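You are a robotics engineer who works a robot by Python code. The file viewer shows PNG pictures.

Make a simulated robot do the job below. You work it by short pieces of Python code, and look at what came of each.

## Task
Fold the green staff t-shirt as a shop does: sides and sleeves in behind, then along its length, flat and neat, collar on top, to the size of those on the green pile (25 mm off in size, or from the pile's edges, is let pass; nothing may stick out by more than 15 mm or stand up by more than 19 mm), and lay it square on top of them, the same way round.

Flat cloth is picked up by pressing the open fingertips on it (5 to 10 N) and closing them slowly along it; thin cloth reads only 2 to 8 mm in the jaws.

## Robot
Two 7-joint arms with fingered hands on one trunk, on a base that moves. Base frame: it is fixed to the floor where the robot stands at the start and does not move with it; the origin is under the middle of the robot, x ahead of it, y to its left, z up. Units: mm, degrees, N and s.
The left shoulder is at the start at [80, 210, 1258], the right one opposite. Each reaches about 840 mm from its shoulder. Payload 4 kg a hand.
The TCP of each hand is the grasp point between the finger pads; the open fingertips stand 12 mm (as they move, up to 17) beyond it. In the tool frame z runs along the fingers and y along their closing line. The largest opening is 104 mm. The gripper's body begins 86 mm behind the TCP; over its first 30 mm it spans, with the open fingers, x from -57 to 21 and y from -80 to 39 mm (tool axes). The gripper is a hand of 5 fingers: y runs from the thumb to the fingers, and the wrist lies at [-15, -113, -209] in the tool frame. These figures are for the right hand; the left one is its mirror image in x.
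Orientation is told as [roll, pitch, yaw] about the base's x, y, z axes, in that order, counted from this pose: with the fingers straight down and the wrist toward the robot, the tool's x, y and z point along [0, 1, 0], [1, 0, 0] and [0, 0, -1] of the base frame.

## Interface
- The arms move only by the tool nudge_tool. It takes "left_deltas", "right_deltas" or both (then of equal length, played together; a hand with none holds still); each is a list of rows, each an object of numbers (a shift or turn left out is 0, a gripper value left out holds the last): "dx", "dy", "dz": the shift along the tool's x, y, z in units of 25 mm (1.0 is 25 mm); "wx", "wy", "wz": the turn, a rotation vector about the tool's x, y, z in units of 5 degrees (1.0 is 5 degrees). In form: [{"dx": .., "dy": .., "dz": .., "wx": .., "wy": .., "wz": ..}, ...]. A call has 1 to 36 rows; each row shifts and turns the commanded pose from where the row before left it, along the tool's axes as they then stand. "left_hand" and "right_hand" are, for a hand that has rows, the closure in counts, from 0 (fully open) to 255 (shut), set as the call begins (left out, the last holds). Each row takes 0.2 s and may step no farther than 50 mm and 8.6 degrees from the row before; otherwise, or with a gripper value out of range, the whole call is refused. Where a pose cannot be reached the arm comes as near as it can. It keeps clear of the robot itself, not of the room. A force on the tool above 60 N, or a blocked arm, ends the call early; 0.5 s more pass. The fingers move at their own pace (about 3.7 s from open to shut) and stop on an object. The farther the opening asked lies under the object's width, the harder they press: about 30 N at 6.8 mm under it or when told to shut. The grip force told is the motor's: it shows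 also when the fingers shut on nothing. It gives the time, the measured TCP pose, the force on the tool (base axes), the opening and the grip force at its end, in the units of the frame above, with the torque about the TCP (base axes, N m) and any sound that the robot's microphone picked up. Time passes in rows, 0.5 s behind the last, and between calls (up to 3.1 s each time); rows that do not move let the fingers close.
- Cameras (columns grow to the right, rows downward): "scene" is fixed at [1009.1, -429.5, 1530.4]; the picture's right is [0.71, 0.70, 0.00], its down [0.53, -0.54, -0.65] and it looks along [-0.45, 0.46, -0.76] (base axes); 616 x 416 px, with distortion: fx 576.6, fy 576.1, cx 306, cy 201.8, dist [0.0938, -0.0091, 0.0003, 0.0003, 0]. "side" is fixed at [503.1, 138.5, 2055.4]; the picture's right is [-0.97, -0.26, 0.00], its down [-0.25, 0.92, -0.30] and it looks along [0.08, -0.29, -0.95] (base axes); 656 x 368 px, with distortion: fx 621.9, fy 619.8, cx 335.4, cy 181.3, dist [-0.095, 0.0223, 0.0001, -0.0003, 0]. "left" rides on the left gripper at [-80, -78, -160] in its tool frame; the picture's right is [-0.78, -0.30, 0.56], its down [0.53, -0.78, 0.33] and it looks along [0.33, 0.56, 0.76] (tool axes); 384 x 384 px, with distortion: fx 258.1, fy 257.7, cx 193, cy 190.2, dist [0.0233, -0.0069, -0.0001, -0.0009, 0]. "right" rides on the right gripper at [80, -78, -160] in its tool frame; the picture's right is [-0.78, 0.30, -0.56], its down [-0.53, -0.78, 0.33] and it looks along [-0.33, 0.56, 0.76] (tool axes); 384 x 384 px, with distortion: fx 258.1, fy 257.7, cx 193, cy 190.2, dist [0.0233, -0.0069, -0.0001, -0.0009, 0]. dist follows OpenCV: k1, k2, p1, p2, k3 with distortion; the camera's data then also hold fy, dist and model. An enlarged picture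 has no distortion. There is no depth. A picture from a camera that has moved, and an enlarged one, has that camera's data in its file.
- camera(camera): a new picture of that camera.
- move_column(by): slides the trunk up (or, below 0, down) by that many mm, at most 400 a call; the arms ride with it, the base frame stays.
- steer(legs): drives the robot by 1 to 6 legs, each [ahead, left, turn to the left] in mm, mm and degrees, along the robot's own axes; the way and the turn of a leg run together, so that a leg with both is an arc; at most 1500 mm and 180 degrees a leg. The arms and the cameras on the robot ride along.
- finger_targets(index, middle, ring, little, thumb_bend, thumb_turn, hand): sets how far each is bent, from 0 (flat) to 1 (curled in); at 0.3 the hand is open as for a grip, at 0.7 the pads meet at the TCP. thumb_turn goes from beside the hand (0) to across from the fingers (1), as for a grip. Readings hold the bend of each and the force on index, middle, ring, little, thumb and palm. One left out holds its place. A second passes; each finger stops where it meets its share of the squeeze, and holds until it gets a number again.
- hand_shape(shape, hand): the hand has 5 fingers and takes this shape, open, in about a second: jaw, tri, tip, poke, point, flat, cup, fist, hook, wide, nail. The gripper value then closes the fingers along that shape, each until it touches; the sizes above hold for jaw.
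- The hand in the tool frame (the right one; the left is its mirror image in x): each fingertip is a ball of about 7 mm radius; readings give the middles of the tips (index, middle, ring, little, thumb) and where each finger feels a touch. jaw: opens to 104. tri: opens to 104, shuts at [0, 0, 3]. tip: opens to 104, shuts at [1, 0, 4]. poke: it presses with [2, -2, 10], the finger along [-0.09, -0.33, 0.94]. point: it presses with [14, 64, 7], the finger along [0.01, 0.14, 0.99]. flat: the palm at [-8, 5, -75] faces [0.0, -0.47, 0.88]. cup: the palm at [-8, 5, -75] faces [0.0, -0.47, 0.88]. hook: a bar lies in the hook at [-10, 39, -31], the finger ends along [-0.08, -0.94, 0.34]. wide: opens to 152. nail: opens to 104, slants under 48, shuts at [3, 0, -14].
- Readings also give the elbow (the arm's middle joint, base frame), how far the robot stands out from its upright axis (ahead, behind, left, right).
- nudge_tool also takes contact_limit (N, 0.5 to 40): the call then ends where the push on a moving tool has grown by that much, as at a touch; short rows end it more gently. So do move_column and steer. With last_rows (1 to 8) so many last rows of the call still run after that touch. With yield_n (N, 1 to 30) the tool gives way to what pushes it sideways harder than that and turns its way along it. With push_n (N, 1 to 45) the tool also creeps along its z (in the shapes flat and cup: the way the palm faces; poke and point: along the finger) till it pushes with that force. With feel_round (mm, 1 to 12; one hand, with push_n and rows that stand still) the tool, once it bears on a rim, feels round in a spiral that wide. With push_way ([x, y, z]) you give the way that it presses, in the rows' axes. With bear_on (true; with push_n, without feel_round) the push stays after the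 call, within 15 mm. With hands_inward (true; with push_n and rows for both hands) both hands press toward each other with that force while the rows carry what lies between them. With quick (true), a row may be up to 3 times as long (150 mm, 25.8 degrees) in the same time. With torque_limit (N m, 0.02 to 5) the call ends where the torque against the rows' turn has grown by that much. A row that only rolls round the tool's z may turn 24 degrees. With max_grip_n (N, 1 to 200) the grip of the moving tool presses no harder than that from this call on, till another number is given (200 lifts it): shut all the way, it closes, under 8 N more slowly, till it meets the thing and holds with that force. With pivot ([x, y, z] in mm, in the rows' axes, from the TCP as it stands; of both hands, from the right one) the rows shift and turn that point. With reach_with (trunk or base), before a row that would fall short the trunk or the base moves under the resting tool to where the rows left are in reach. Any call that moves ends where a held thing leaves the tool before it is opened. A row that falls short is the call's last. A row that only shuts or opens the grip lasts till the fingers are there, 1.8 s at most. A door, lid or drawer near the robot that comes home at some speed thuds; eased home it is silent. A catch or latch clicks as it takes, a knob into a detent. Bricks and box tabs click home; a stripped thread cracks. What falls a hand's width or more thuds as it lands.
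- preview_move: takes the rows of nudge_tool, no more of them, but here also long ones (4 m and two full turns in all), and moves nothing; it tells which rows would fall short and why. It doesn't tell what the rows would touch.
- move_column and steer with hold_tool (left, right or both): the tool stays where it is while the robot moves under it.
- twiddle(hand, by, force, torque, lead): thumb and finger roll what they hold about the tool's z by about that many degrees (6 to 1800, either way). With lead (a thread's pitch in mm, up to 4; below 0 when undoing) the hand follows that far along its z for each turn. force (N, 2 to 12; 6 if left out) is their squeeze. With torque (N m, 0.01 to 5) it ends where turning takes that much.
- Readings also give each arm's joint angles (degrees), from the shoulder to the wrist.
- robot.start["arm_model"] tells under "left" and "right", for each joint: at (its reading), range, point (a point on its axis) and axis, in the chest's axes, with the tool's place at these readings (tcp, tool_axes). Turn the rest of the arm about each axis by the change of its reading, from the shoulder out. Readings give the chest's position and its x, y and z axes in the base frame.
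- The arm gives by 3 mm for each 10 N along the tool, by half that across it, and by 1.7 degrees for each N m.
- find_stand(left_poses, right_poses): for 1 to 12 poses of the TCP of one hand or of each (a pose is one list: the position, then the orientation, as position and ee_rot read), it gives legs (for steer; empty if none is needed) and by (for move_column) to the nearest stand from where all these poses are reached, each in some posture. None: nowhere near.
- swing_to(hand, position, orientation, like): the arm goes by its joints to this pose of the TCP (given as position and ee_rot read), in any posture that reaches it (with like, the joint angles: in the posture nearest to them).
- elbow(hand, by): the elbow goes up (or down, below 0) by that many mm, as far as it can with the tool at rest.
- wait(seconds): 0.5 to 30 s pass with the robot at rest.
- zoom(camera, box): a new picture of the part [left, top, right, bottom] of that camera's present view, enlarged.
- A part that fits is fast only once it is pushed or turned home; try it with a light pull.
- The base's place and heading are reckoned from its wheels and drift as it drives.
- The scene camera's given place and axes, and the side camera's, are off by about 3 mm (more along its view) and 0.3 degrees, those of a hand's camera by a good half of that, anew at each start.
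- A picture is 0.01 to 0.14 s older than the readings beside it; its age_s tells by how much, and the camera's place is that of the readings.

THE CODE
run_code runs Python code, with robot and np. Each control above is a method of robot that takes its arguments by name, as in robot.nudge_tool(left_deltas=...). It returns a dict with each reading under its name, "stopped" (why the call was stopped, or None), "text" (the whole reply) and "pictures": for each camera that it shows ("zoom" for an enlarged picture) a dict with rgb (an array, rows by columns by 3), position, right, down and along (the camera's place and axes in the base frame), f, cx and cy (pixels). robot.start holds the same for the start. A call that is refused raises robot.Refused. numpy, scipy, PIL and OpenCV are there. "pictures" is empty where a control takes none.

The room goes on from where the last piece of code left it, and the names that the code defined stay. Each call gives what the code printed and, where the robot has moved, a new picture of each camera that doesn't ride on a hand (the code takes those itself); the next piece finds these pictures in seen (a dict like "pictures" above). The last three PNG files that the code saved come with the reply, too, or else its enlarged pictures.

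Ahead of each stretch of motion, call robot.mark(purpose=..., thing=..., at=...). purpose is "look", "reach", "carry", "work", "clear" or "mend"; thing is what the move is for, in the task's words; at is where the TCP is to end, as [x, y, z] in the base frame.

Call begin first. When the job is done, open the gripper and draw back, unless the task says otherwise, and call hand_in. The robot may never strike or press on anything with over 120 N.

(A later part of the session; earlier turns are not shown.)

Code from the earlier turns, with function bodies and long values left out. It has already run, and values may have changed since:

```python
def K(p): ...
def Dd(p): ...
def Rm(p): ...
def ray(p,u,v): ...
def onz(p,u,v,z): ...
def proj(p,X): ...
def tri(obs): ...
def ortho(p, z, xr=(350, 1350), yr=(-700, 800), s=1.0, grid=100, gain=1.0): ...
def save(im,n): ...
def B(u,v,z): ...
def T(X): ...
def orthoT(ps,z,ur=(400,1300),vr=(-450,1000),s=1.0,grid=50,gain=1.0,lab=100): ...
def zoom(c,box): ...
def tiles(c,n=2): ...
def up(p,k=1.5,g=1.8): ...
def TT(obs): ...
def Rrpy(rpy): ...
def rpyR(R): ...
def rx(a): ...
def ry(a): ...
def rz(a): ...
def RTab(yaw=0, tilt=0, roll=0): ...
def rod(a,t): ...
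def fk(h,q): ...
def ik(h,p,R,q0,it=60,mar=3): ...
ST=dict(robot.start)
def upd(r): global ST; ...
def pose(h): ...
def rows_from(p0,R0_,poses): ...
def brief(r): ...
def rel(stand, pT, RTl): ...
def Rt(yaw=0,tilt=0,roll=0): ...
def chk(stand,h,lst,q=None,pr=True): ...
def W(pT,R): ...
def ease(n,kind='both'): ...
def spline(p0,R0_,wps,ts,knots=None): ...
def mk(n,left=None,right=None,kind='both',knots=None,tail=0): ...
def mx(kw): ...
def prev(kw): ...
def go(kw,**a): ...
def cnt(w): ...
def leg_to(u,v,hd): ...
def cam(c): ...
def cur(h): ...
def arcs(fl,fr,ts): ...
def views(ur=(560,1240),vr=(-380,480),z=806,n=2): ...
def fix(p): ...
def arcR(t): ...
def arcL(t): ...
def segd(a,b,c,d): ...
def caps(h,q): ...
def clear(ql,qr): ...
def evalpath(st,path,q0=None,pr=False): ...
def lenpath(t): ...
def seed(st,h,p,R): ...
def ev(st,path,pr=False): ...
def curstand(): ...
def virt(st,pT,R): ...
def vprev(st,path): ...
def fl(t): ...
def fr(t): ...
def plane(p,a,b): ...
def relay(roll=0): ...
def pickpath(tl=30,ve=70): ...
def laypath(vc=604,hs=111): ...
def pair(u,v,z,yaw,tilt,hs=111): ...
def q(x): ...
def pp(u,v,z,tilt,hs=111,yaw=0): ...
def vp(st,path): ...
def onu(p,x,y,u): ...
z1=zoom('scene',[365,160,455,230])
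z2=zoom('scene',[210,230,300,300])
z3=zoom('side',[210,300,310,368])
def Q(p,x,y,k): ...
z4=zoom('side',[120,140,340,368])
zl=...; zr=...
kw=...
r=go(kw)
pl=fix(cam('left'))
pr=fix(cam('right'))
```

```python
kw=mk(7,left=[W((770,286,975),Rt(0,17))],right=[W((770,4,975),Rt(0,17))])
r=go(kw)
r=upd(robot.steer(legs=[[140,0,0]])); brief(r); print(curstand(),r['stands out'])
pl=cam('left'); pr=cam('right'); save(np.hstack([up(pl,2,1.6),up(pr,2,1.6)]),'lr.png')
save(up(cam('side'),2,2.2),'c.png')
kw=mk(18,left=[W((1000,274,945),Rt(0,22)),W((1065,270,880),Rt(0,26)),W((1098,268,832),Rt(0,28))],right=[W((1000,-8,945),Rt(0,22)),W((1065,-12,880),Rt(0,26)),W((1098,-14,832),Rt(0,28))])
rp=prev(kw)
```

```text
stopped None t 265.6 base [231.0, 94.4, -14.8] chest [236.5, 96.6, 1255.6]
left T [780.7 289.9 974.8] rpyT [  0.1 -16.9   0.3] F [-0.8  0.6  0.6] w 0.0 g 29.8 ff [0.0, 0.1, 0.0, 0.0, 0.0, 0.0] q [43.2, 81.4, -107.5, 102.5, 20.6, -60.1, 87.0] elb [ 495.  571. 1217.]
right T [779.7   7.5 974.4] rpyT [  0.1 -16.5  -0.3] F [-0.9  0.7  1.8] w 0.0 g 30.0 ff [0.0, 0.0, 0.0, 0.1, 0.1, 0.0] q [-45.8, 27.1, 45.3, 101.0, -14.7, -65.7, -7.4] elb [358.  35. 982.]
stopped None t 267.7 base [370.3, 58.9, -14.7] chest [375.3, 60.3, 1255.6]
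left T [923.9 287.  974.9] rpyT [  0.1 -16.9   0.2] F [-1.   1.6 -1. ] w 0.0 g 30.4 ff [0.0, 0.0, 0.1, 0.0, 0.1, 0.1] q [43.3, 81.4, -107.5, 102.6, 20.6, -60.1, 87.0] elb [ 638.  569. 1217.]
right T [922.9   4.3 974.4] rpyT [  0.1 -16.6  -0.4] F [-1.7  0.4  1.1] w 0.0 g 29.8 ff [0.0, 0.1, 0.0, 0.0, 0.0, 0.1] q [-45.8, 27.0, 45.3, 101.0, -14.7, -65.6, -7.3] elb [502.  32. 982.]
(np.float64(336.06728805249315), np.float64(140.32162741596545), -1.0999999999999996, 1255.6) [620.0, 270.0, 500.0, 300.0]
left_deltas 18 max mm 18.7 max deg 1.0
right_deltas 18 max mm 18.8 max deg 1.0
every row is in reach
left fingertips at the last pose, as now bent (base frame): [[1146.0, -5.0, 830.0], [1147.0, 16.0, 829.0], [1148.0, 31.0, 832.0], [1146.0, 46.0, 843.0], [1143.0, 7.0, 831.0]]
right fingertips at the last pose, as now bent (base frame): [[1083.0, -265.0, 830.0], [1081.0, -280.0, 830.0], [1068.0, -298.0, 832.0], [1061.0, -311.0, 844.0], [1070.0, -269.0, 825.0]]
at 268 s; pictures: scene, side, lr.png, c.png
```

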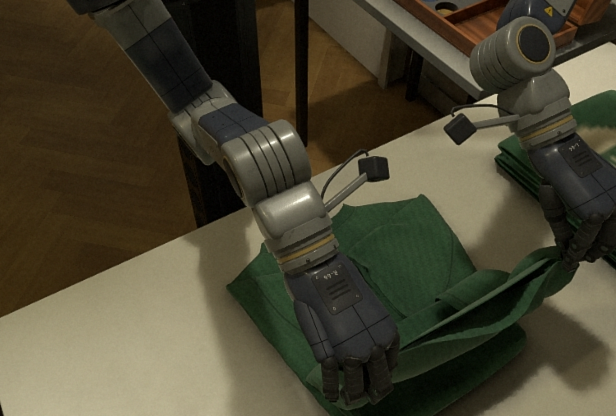

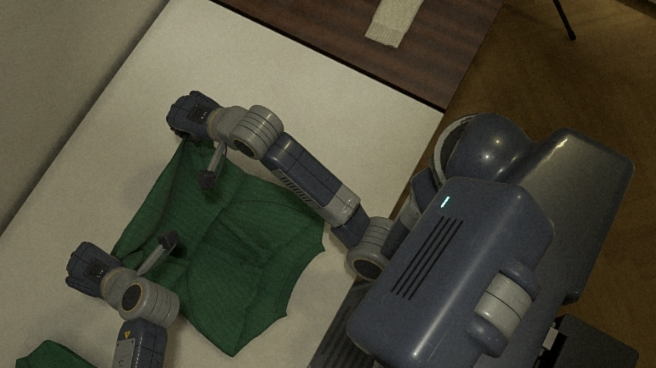

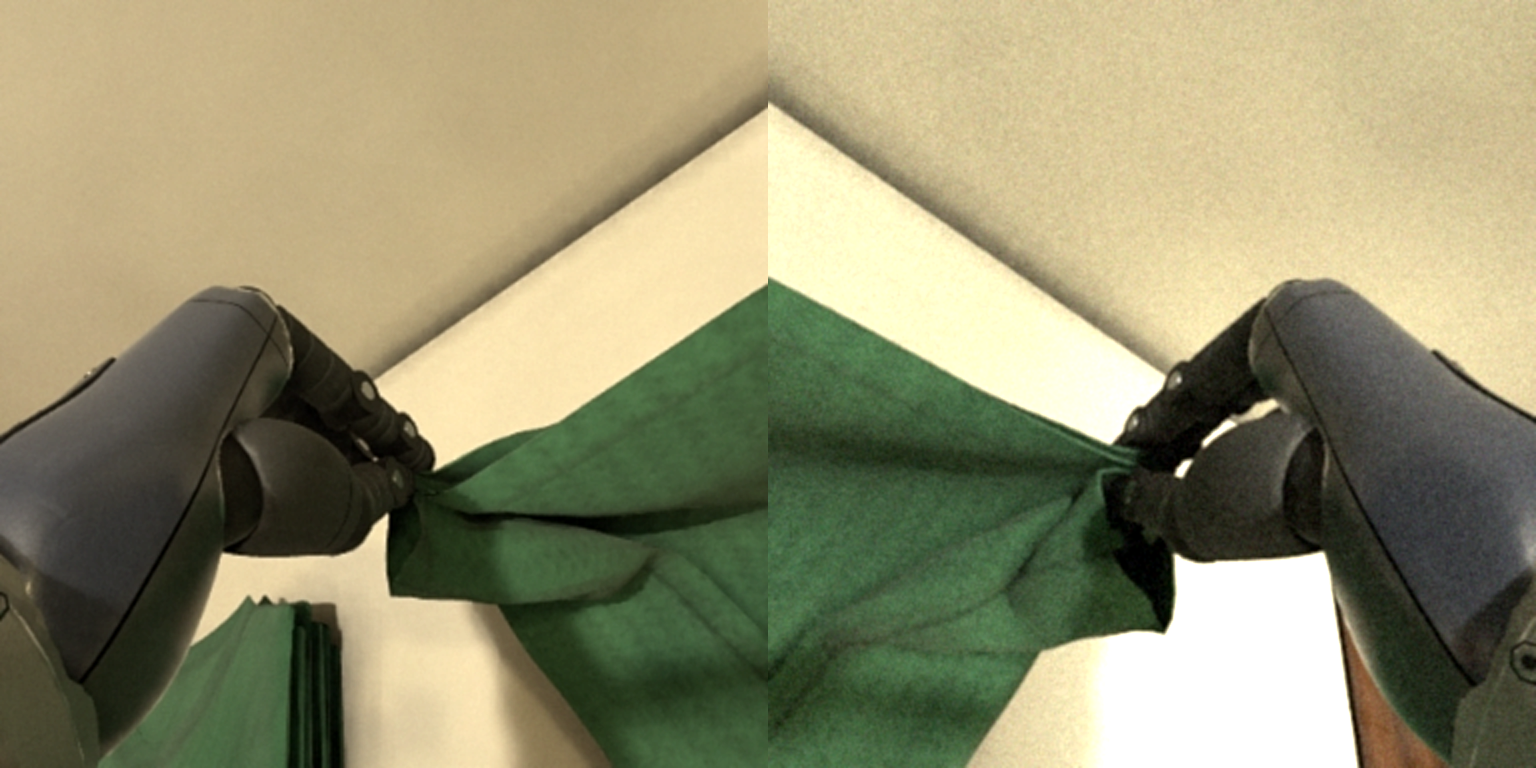

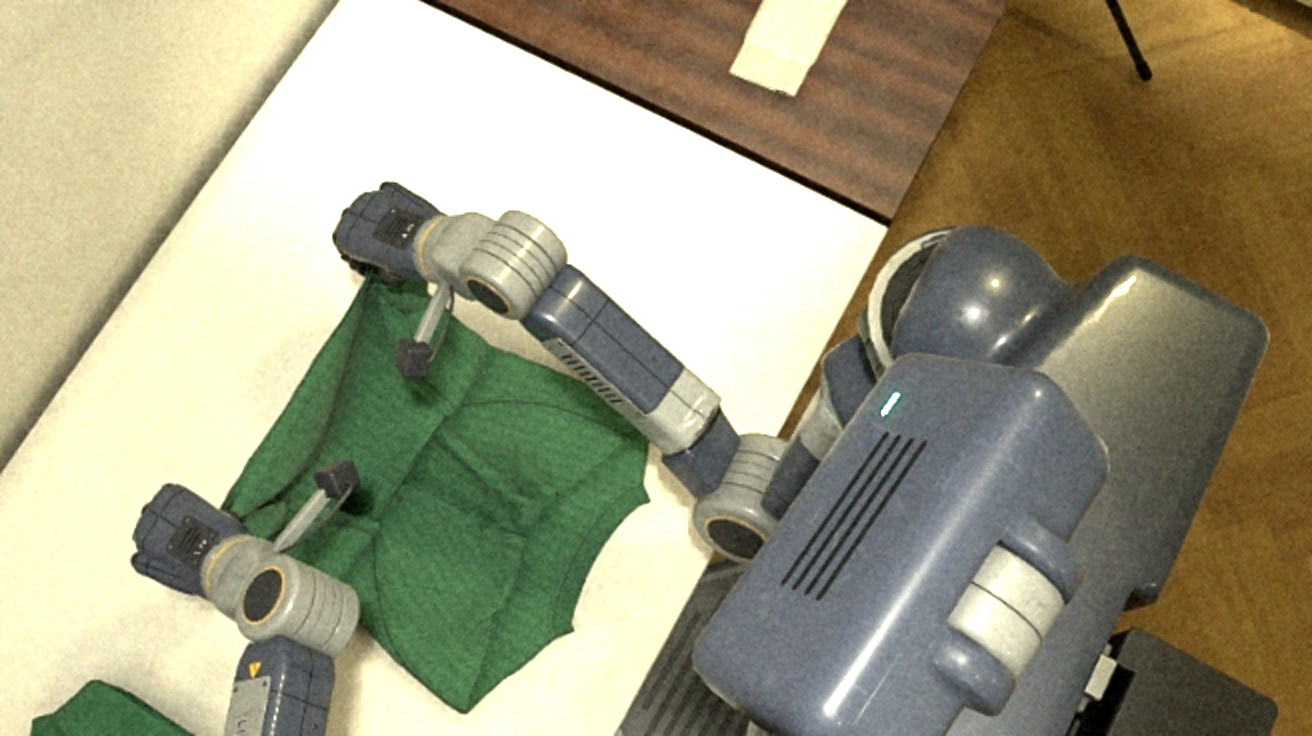

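```python
r=go(kw)
pl=cam('left'); pr=cam('right'); save(np.hstack([up(pl,2,1.6),up(pr,2,1.6)]),'lr.png')
sd=tiles('side',2); sc=tiles('scene',2)
save(np.hstack([orthoT(sd,812,ur=(560,1200),vr=(-100,380),s=1.6,gain=2.3),orthoT(sc,812,ur=(560,1200),vr=(-100,380),s=1.6,gain=2.3)]),'b.png')
z1=zoom('scene',[220,180,520,400]); save(up(z1,2,2.6),'a.png')
```

```text
stopped None t 273.0 base [370.2, 58.9, -14.7] chest [375.9, 59.5, 1255.3]
left T [1107.9  271.4  831.8] rpyT [  0.2 -28.1  -0.2] F [-0.6  1.1  1.2] w 0.0 g 30.0 ff [0.0, 0.0, 0.1, 0.1, 0.1, 0.1] q [12.8, 60.5, -100.5, 34.5, -14.5, -25.4, 107.5] elb [ 684.  428. 1111.]
right T [1108.3   -9.3  832. ] rpyT [  0.  -27.6  -0. ] F [-0.5 -0.7  0.5] w 0.0 g 30.3 ff [0.1, 0.0, 0.0, 0.0, 0.1, 0.1] q [-17.0, 45.7, 36.8, 32.4, -6.1, -9.4, -21.7] elb [ 616.    2. 1035.]
at 273 s; pictures: scene, side, lr.png, b.png, a.png
```

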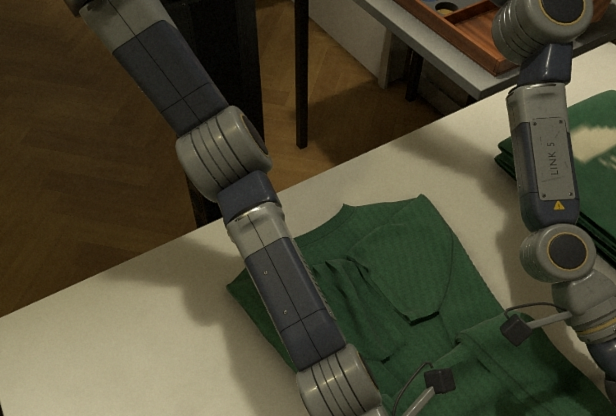

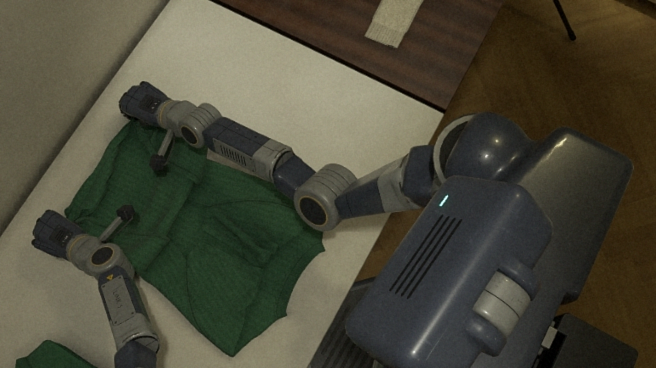

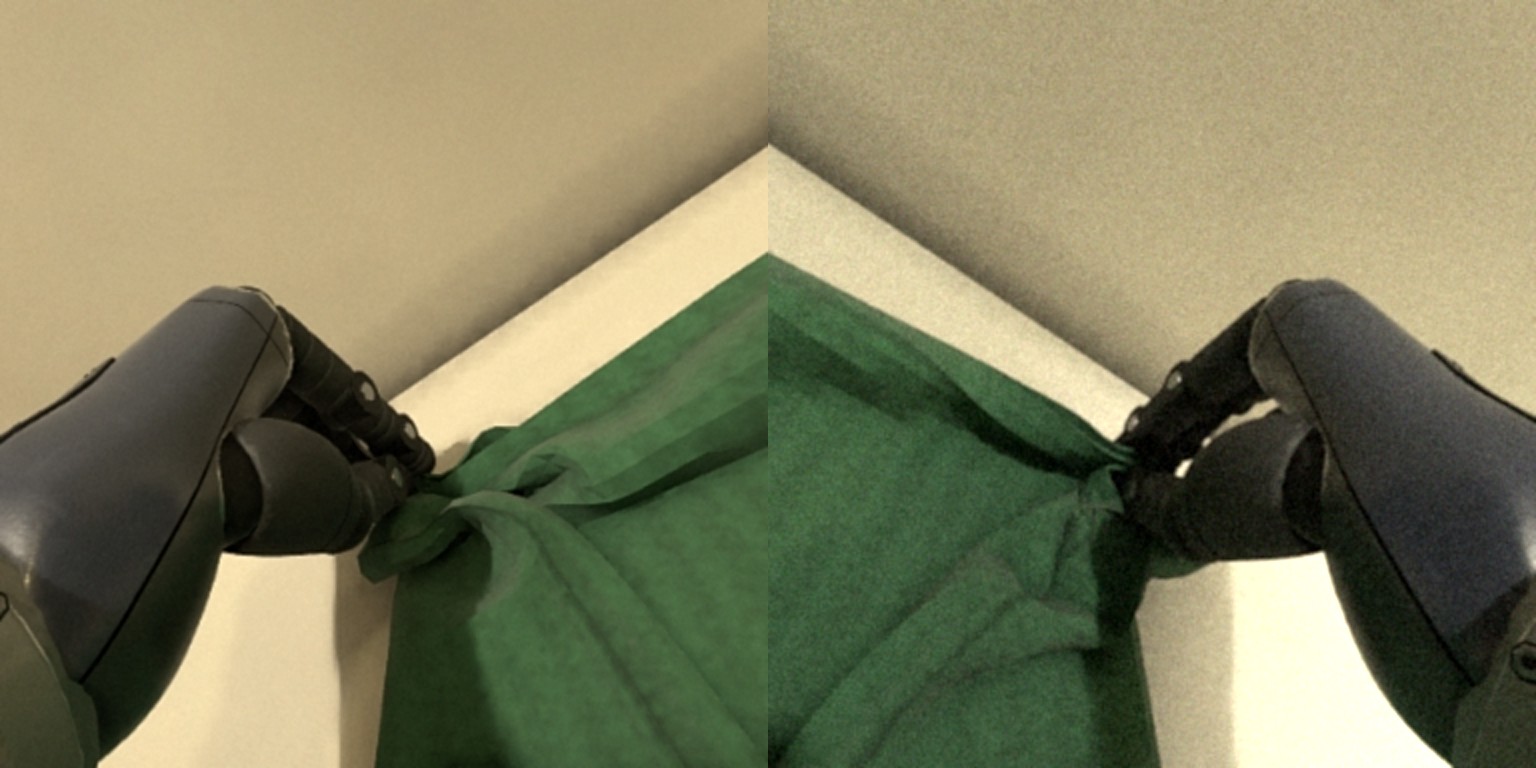

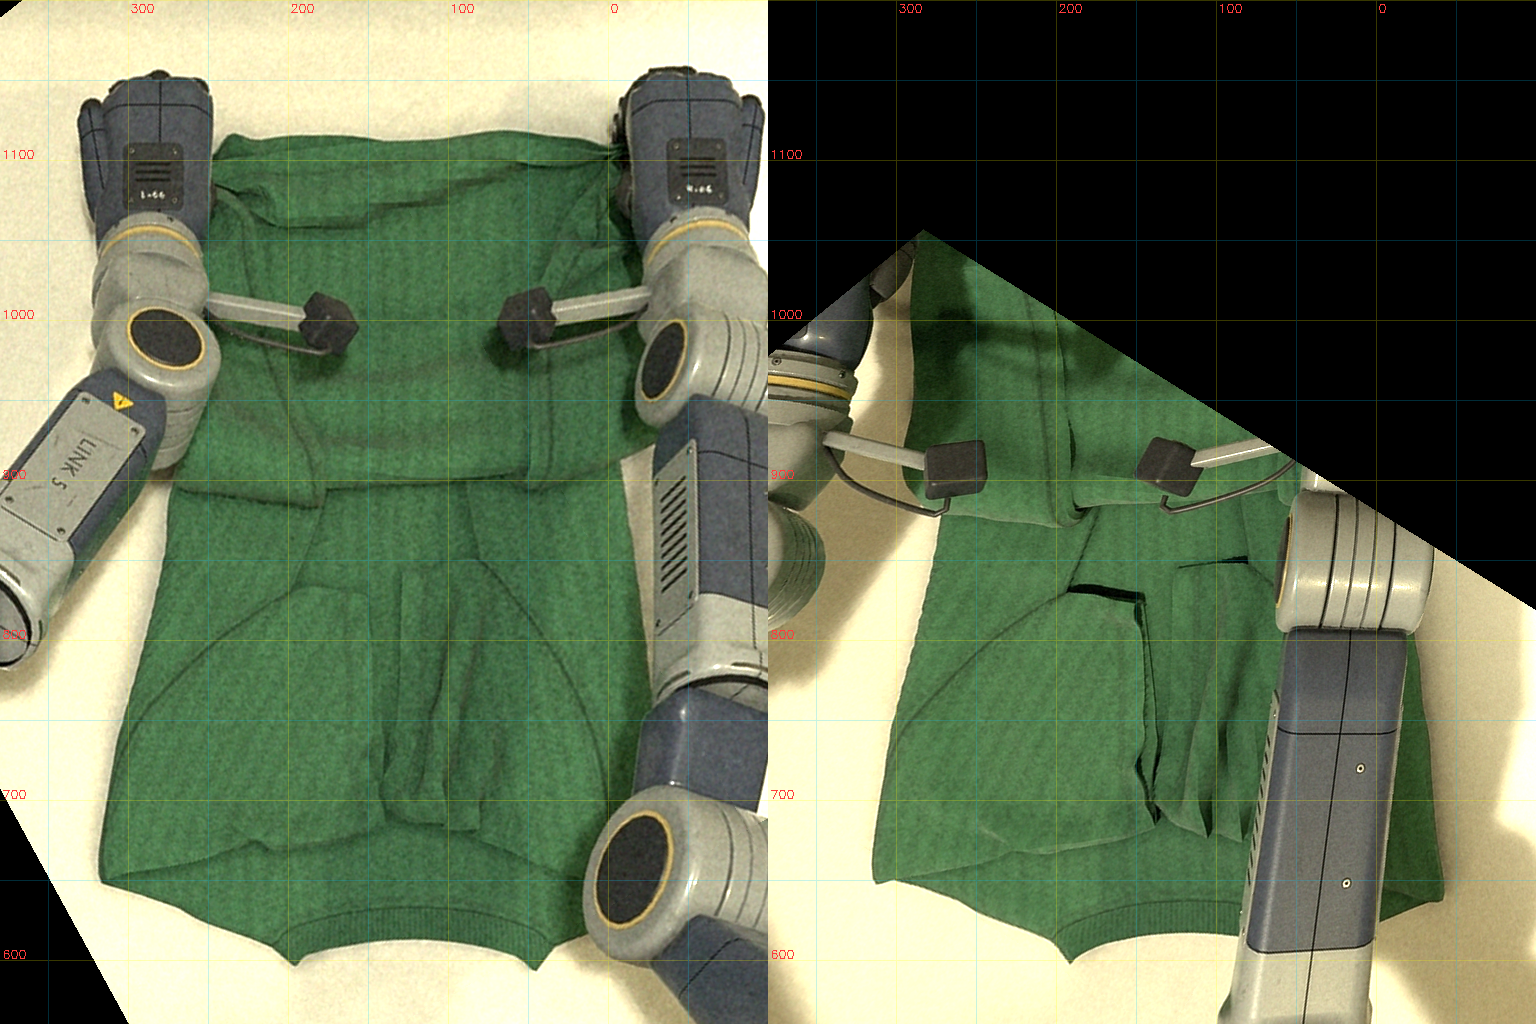

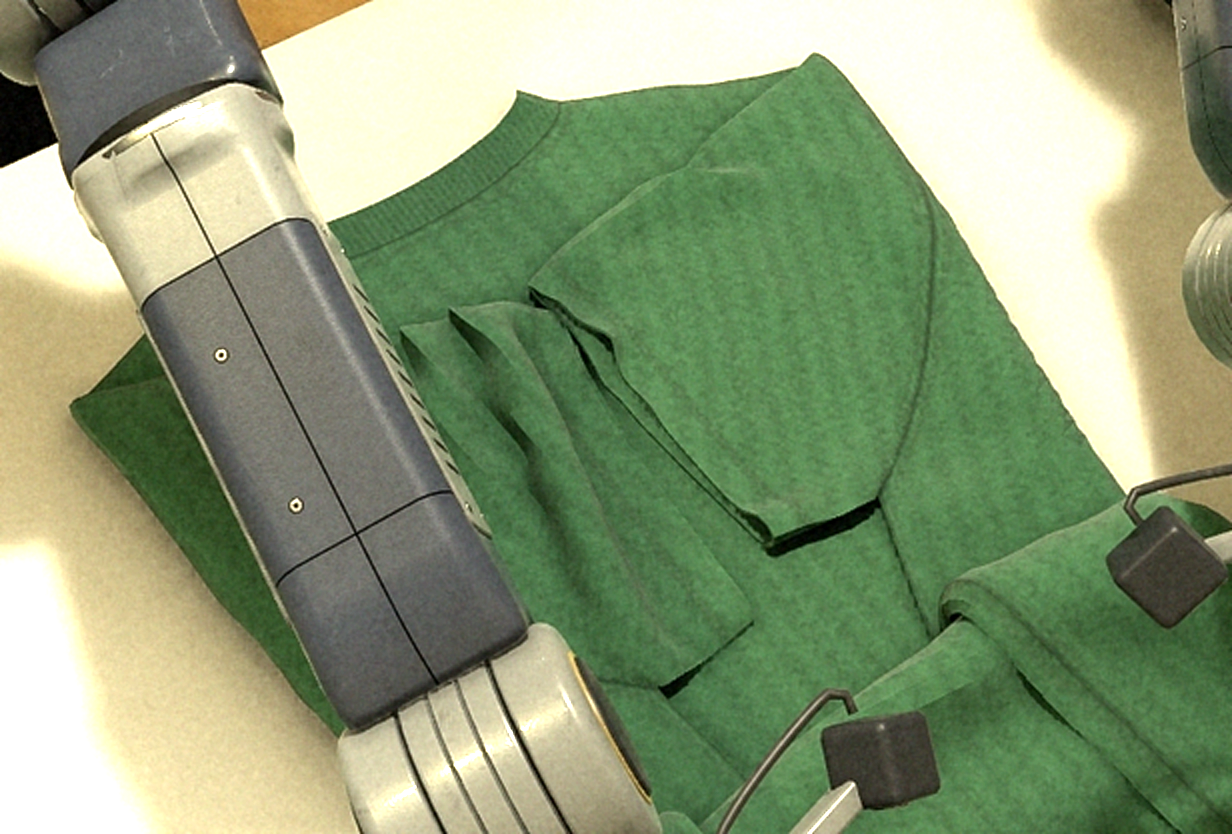

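```python
r=upd(robot.steer(legs=[[52,0,0]])); brief(r); print(curstand(),r['stands out'])
pL,_=cur('left'); pR,_=cur('right')
robot.mark(purpose='clear',thing='green t-shirt, hem',at=W((1080,pR[1],920),Rt())[0].tolist())
def rel_(p): return [W((p[0]+6,p[1],829),Rt(0,24)),W((p[0]+12,p[1],830),Rt(0,22)),W((p[0]+12,p[1],865),Rt(0,22)),W((p[0]-60,p[1],925),Rt(0,15))]
kw=mk(16,left=rel_(pL),right=rel_(pR),kind='lin',knots=np.array([0,.3,.5,.68,1]))
rp=prev(kw)
if 'every row is in reach' in rp['text']:
    r=go(kw,left_hand=cnt(32),right_hand=cnt(32))
    pl=cam('left'); pr=cam('right'); save(np.hstack([up(pl,2,1.6),up(pr,2,1.6)]),'lr.png')
    sd=tiles('side',2); sc=tiles('scene',2)
    save(np.hstack([orthoT(sd,812,ur=(560,1200),vr=(-100,380),s=1.6,gain=2.3),orthoT(sc,812,ur=(560,1200),vr=(-100,380),s=1.6,gain=2.3)]),'b.png')
```

```text
stopped None t 274.8 base [422.3, 43.8, -14.4] chest [427.0, 46.7, 1255.3]
left T [1160.1  271.3  831.6] rpyT [  0.2 -28.1  -0.2] F [-0.2  0.6  0.5] w 0.0 g 30.1 ff [0.0, 0.0, 0.0, 0.0, 0.0, 0.0] q [12.9, 60.5, -100.5, 34.7, -14.5, -25.5, 107.5] elb [ 736.  427. 1111.]
right T [1160.9   -9.6  832.3] rpyT [  0.2 -27.9  -0. ] F [-1.2 -0.3  2.1] w 0.0 g 30.0 ff [0.0, 0.1, 0.1, 0.1, 0.0, 0.0] q [-16.8, 45.5, 36.0, 32.6, -5.1, -9.2, -21.8] elb [6.670e+02 1.000e+00 1.033e+03]
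(np.float64(390.1599059904267), np.float64(137.8724061885641), -0.8000000000000007, 1255.3) [790.0, 270.0, 350.0, 290.0]
left_deltas 16 max mm 24.9 max deg 1.4
right_deltas 16 max mm 24.9 max deg 1.4
every row is in reach
left fingertips at the last pose, as now bent (base frame): [[1136.0, -3.0, 922.0], [1139.0, 18.0, 922.0], [1139.0, 33.0, 925.0], [1140.0, 47.0, 937.0], [1135.0, 8.0, 925.0]]
right fingertips at the last pose, as now bent (base frame): [[1075.0, -263.0, 922.0], [1072.0, -278.0, 921.0], [1061.0, -295.0, 925.0], [1056.0, -310.0, 937.0], [1061.0, -267.0, 919.0]]
stopped None t 278.5 base [422.1, 43.8, -14.4] chest [425.5, 47.7, 1254.5]
left T [1099.   272.3  926.1] rpyT [  0.1 -15.2  -0. ] F [ 1.  -0.2  0.4] w 33.1 g 0.1 ff [0.1, 0.0, 0.0, 0.1, 0.0, 0.0] q [26.2, 78.2, -106.3, 66.5, 30.2, -42.2, 76.9] elb [ 741.  497. 1198.]
right T [1099.5   -8.8  925.5] rpyT [ -0.2 -15.2  -0. ] F [-0.8  0.9  0.2] w 31.2 g 0.1 ff [0.0, 0.1, 0.0, 0.0, 0.0, 0.0] q [-31.4, 46.6, 48.6, 65.0, -19.6, -47.5, -17.5] elb [ 648.   53. 1039.]
at 278 s; pictures: scene, side, lr.png, b.png
```

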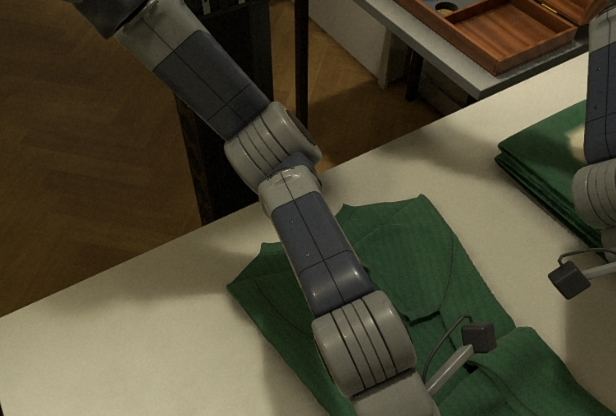

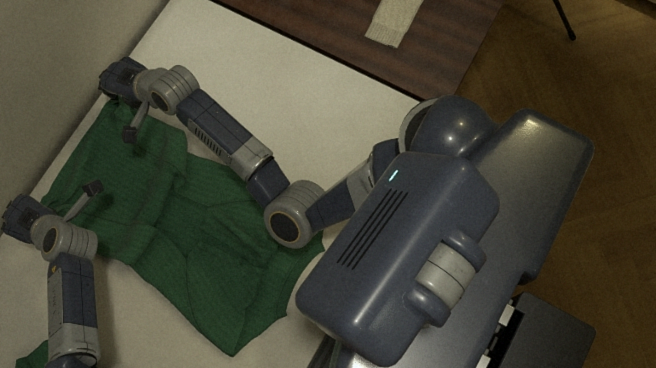

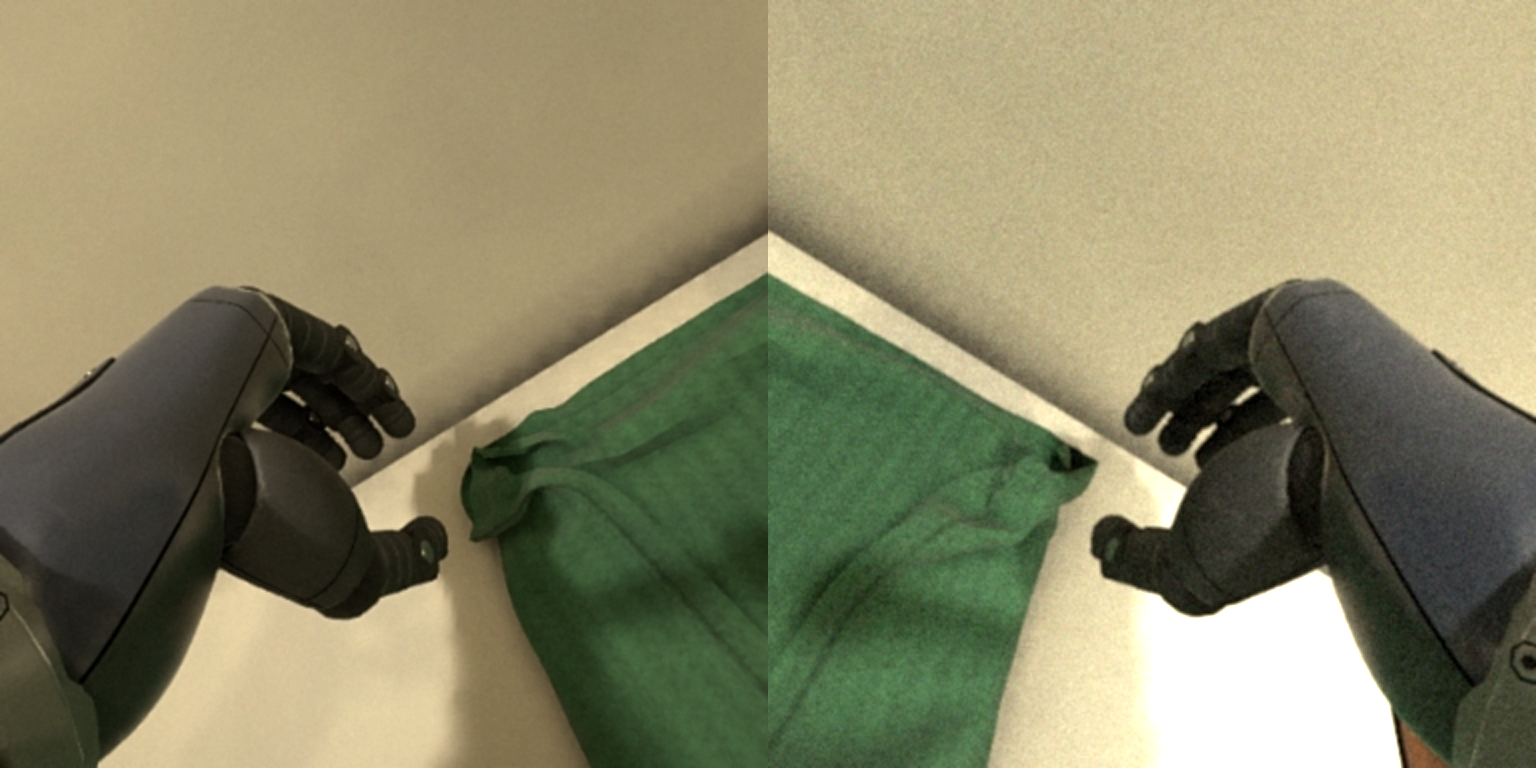

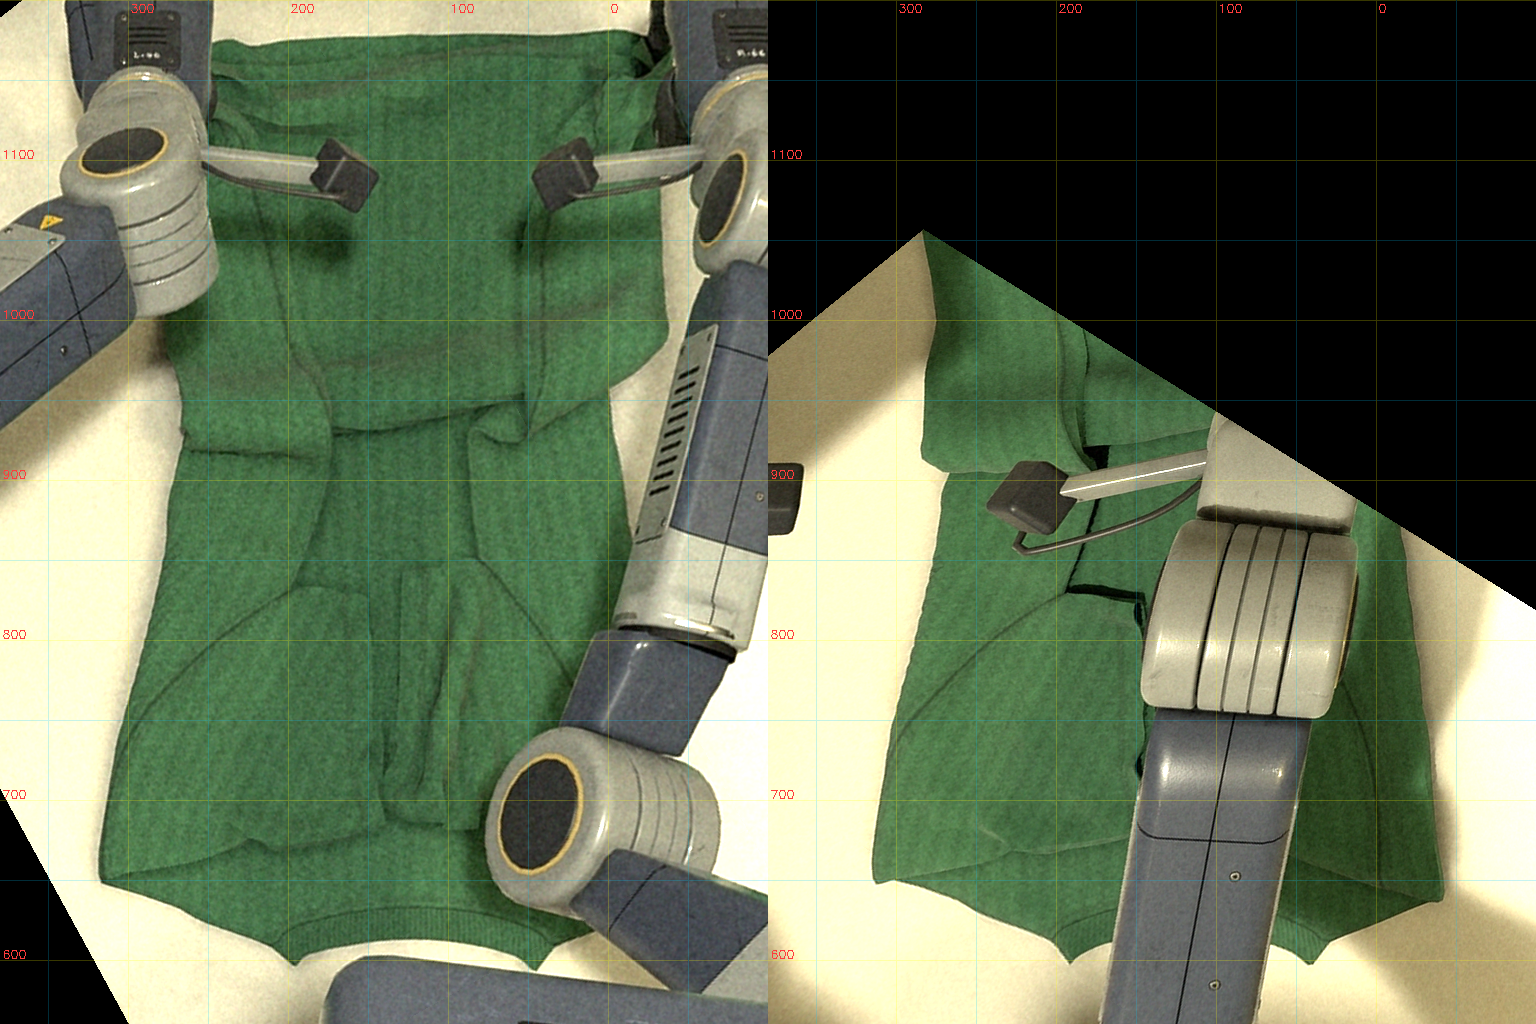

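```python
c=curstand()
path=[(((930,272,926),Rt(0,15)),((930,-9,926),Rt(0,15))),
      (((800,230,900),Rt(-45,8)),((800,-40,915),Rt(45,8))),
      (((720,165,822),Rt(-86,0)),((720,-50,900),Rt(86,0))),
      (((735,330,960),Rt(-80,0)),((720,-50,900),Rt(86,0))),
      (((735,360,960),Rt(-80,0)),((715,120,822),Rt(86,0))),
      (((735,360,960),Rt(-80,0)),((790,180,830),Rt(58,5))),
      (((735,360,960),Rt(-80,0)),((815,220,830),Rt(58,5))),
      (((735,330,960),Rt(-80,0)),((740,-90,900),Rt(58,5))),
      (((794,76,832),Rt(-58,5)),((740,-120,900),Rt(58,5))),
      (((660,230,820),Rt(-70,0)),((660,15,820),Rt(70,0))),
      (((520,230,820),Rt(-70,0)),((520,15,820),Rt(70,0)))]
for ub in (230,180):
    print(ub,vp((ub,c[1],0,c[3]),path))
```

```text
230 every row is in reach
180 every row is in reach
at 278 s; pictures: scene, side
```

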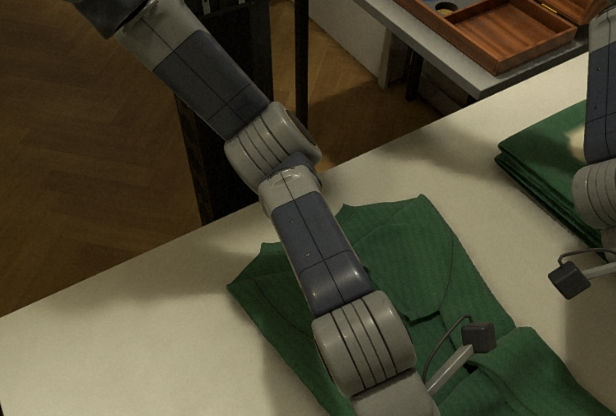

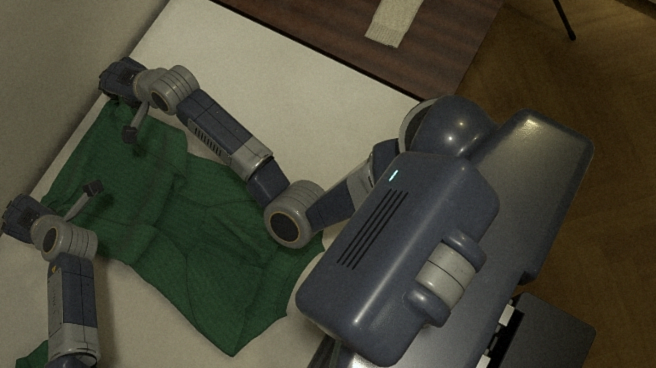

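```python
hl0=fix(zoom('left',[210,180,340,310])); hr0=fix(zoom('right',[50,190,180,320]))
robot.mark(purpose='mend',thing='green t-shirt, sleeves that slid outward',at=W((720,165,822),Rt())[0].tolist())
r=upd(robot.steer(legs=[leg_to(215,135,0)])); print(curstand())
kw=mk(18,left=[W((800,235,910),Rt(-45,8)),W((716,172,862),Rt(-86,0))],right=[W((810,-40,915),Rt(45,8)),W((720,-50,900),Rt(86,0))])
rp=prev(kw)
if 'every row is in reach' in rp['text']:
    r=go(kw,left_hand=cnt(38),right_hand=cnt(38))
    pl=fix(cam('left')); pr=fix(cam('right')); save(np.hstack([up(pl,2,1.5),up(pr,2,1.5)]),'lr.png')
    sd=tiles('side',2); sc=tiles('scene',2)
    save(np.hstack([orthoT(sd,810,ur=(560,1200),vr=(-100,380),s=1.6,gain=2.3),orthoT(sc,810,ur=(560,1200),vr=(-100,380),s=1.6,gain=2.3)]),'b.png')
    save(np.hstack([up(hl0,2,1.9),up(hr0,2,1.9)]),'a.png')
```

```text
(np.float64(208.35505382944777), np.float64(141.73060923203116), 0.0, 1254.5)
left_deltas 18 max mm 17.0 max deg 6.7
right_deltas 18 max mm 15.2 max deg 6.6
every row is in reach
left fingertips at the last pose, as now bent (base frame): [[737.0, -21.0, 857.0], [754.0, -24.0, 857.0], [771.0, -28.0, 861.0], [784.0, -32.0, 873.0], [751.0, 24.0, 858.0]]
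right fingertips at the last pose, as now bent (base frame): [[700.0, -193.0, 895.0], [716.0, -198.0, 895.0], [732.0, -203.0, 899.0], [746.0, -205.0, 911.0], [691.0, -239.0, 896.0]]
stopped None t 285.2 base [246.5, 90.2, -13.6] chest [250.8, 86.2, 1254.5]
left T [725.6 176.3 861.7] rpyT [  0.   -0.1 -86.2] F [0.9 1.5 1.4] w 38.2 g 0.1 ff [0.0, 0.0, 0.0, 0.0, 0.0, 0.1] q [12.4, 95.6, -145.7, 69.4, 5.7, 30.2, 81.1] elb [ 588.  426. 1300.]
right T [730.3 -46.7 899.7] rpyT [ 0.1 -0.1 86.1] F [-1.7 -0.3  0.3] w 36.3 g 0.0 ff [0.0, 0.0, 0.1, 0.0, 0.0, 0.0] q [-7.2, 40.6, 32.9, 70.1, 16.7, -114.3, -97.8] elb [ 479.  -34. 1016.]
at 285 s; pictures: scene, side, lr.png, b.png, a.png
```

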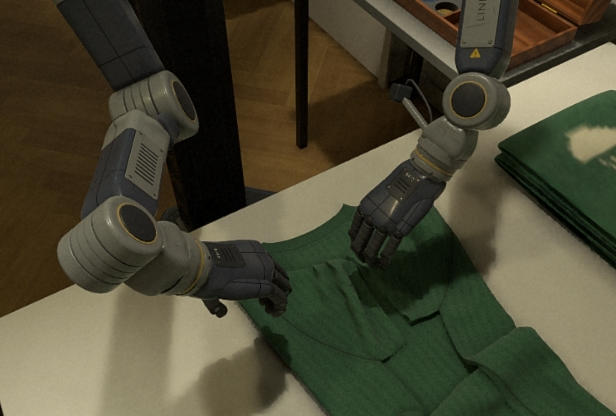

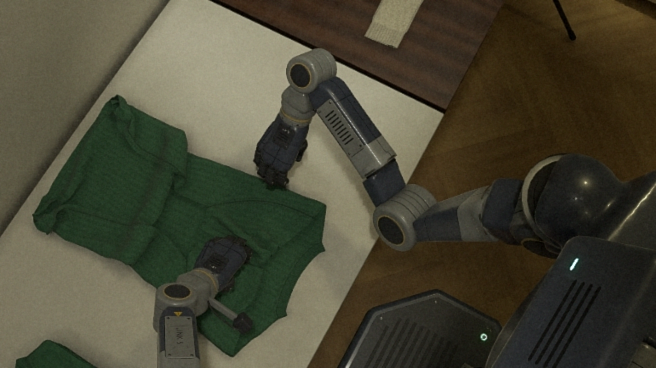

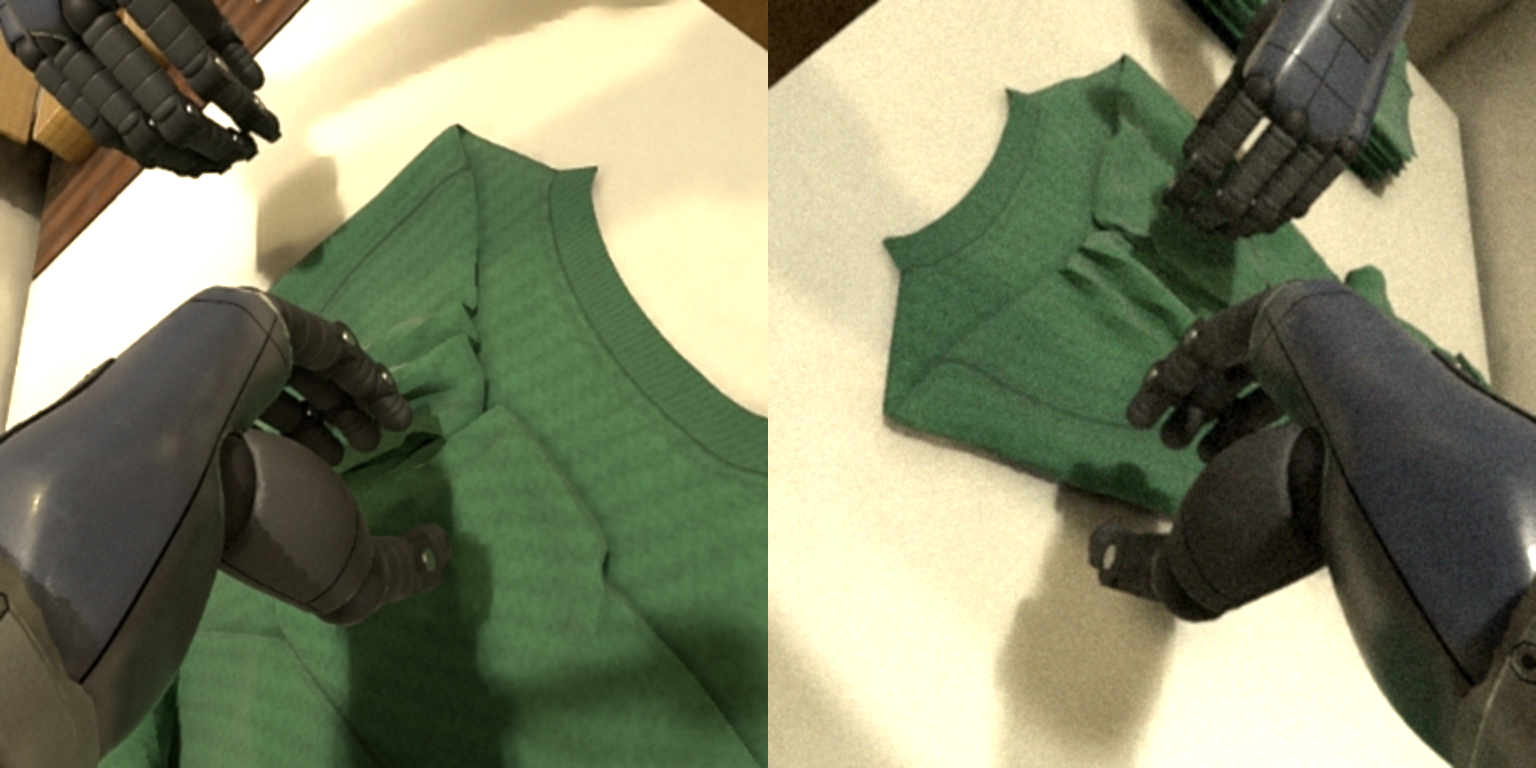

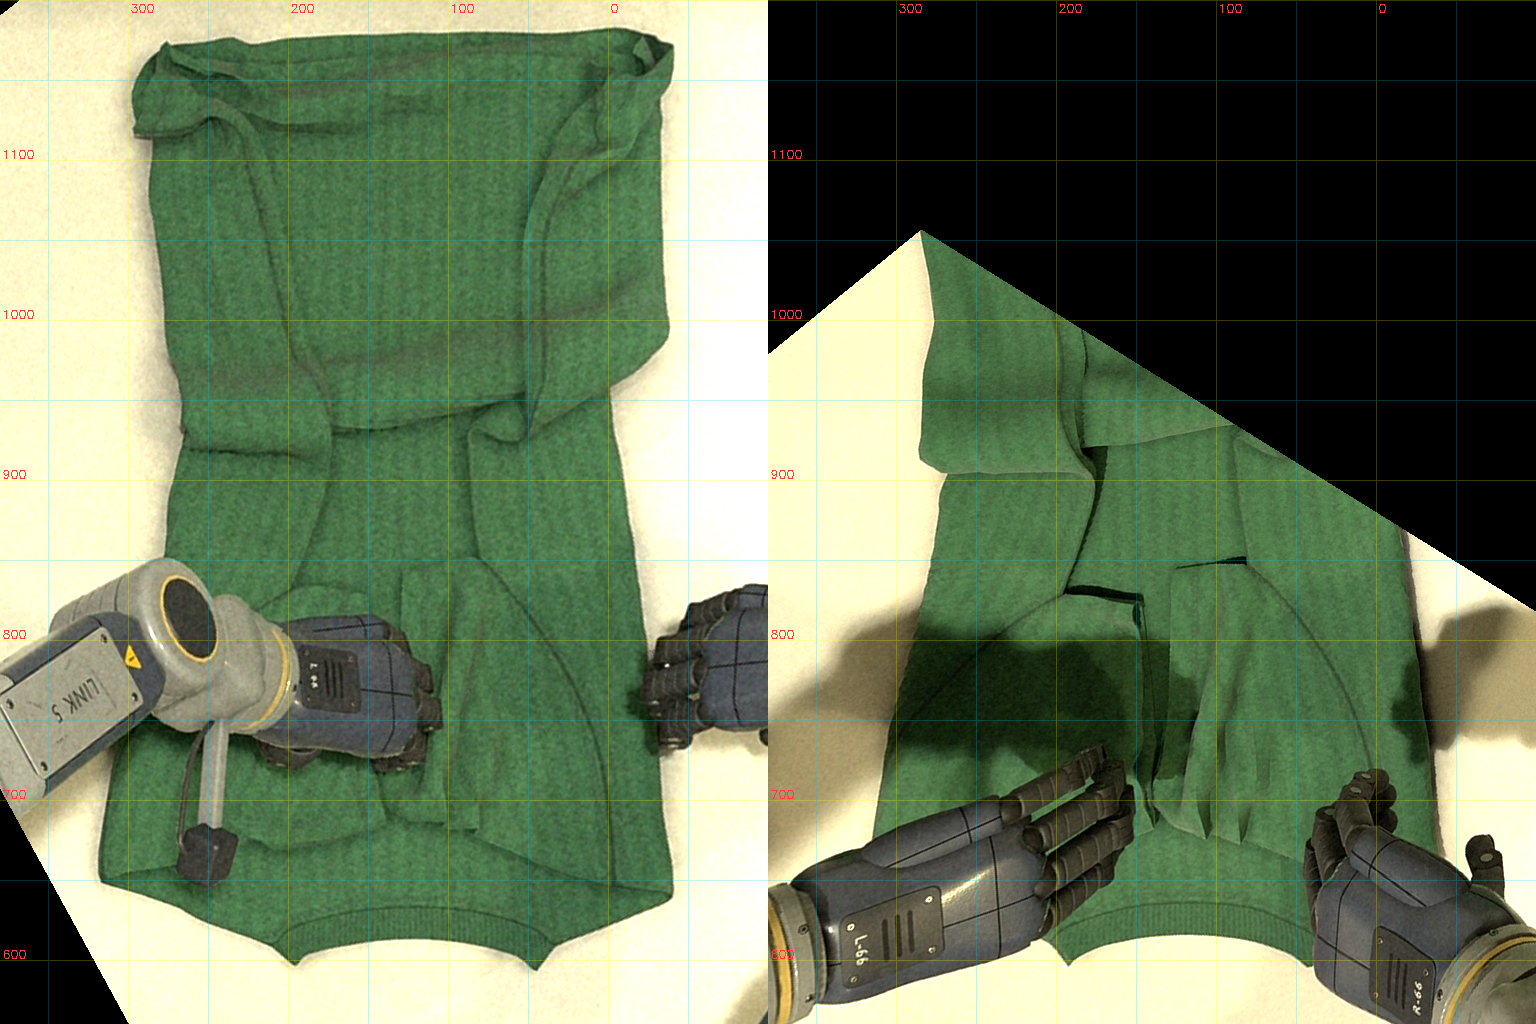

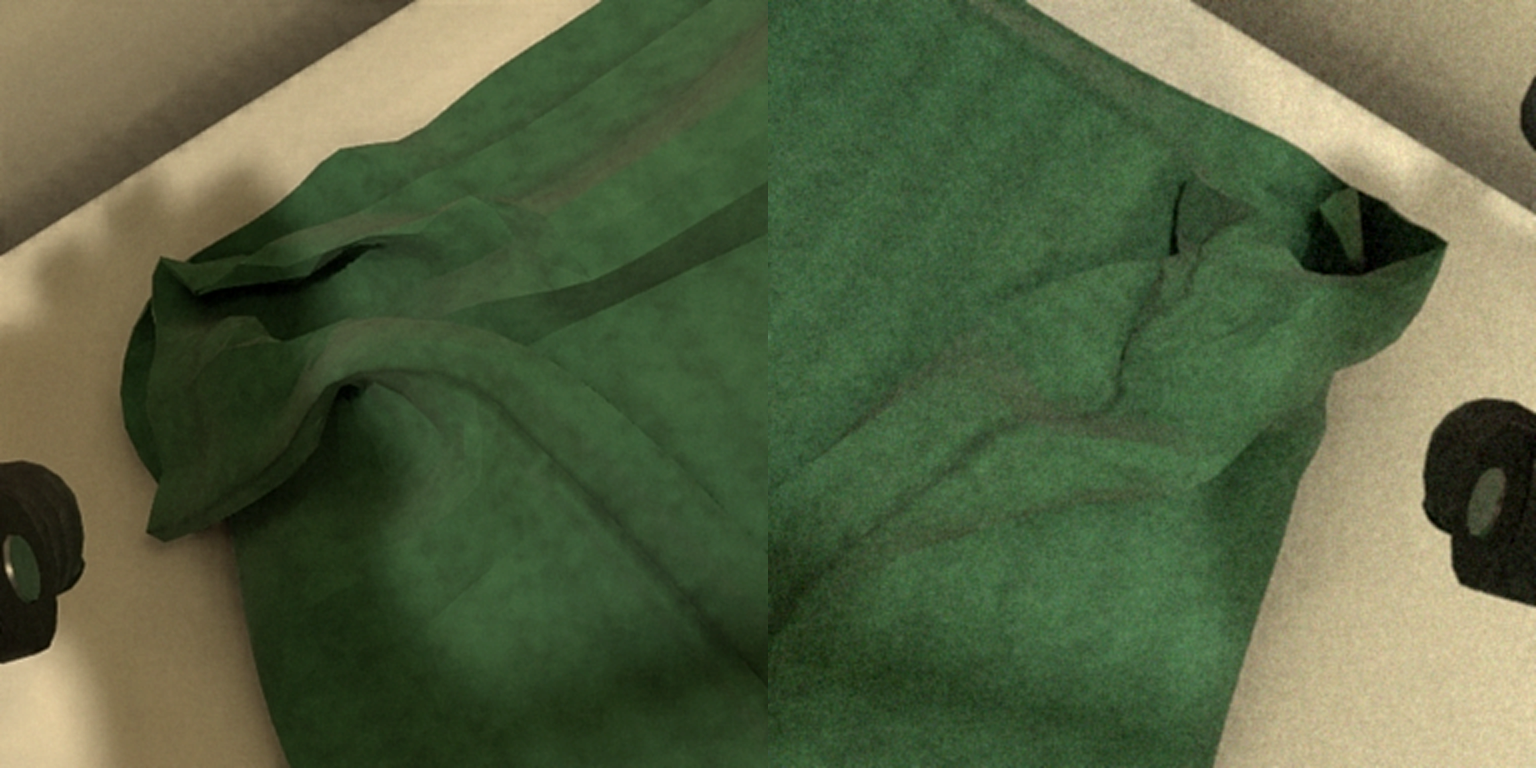

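```python
zl=fix(zoom('left',[160,150,290,280])); zr=fix(zoom('right',[130,80,240,190]))
save(np.hstack([up(zl,2,1.9),up(zr,2,2.2)]),'a.png')
print('collarR',np.round(T(onz(pl,597/2,167/2,802))),np.round(T(onz(pr,(883-768)/2,240/2,802))),'collarL',np.round(T(onz(pr,(1006-768)/2,89/2,802))))
print('tip',TT([Q(pl,497,406,2),Q(pr,1094-768,217,2),Q(z1,530,290,2)]))
print('bulge',TT([Q(pl,443,438,2),Q(z1,610,342,2)]))
print('cuffbottom',TT([Q(z1,768,540,2),(sd[0],*proj(sd[0],np.array([B(828,149,812)]))[0])]))
save(np.hstack([orthoT([pl,zl],810,ur=(650,800),vr=(60,240),s=4,gain=1.9,grid=10,lab=20),orthoT([pr,zr],810,ur=(650,800),vr=(60,240),s=4,gain=2.2,grid=10,lab=20)]),'o.png')
```

```text
collarR [591.  46. 802.] [589.  46. 802.] collarL [591. 202. 802.]
tip (array([681.9, 140.6, 809.2]), [1.5, 3.8, 2.7])
bulge (array([717.5, 146.6, 810.5]), [6.2, 6.2])
cuffbottom (array([825.5, 147.9, 816.2]), [1.8, 1.8])
at 285 s; pictures: a.png, o.png
```

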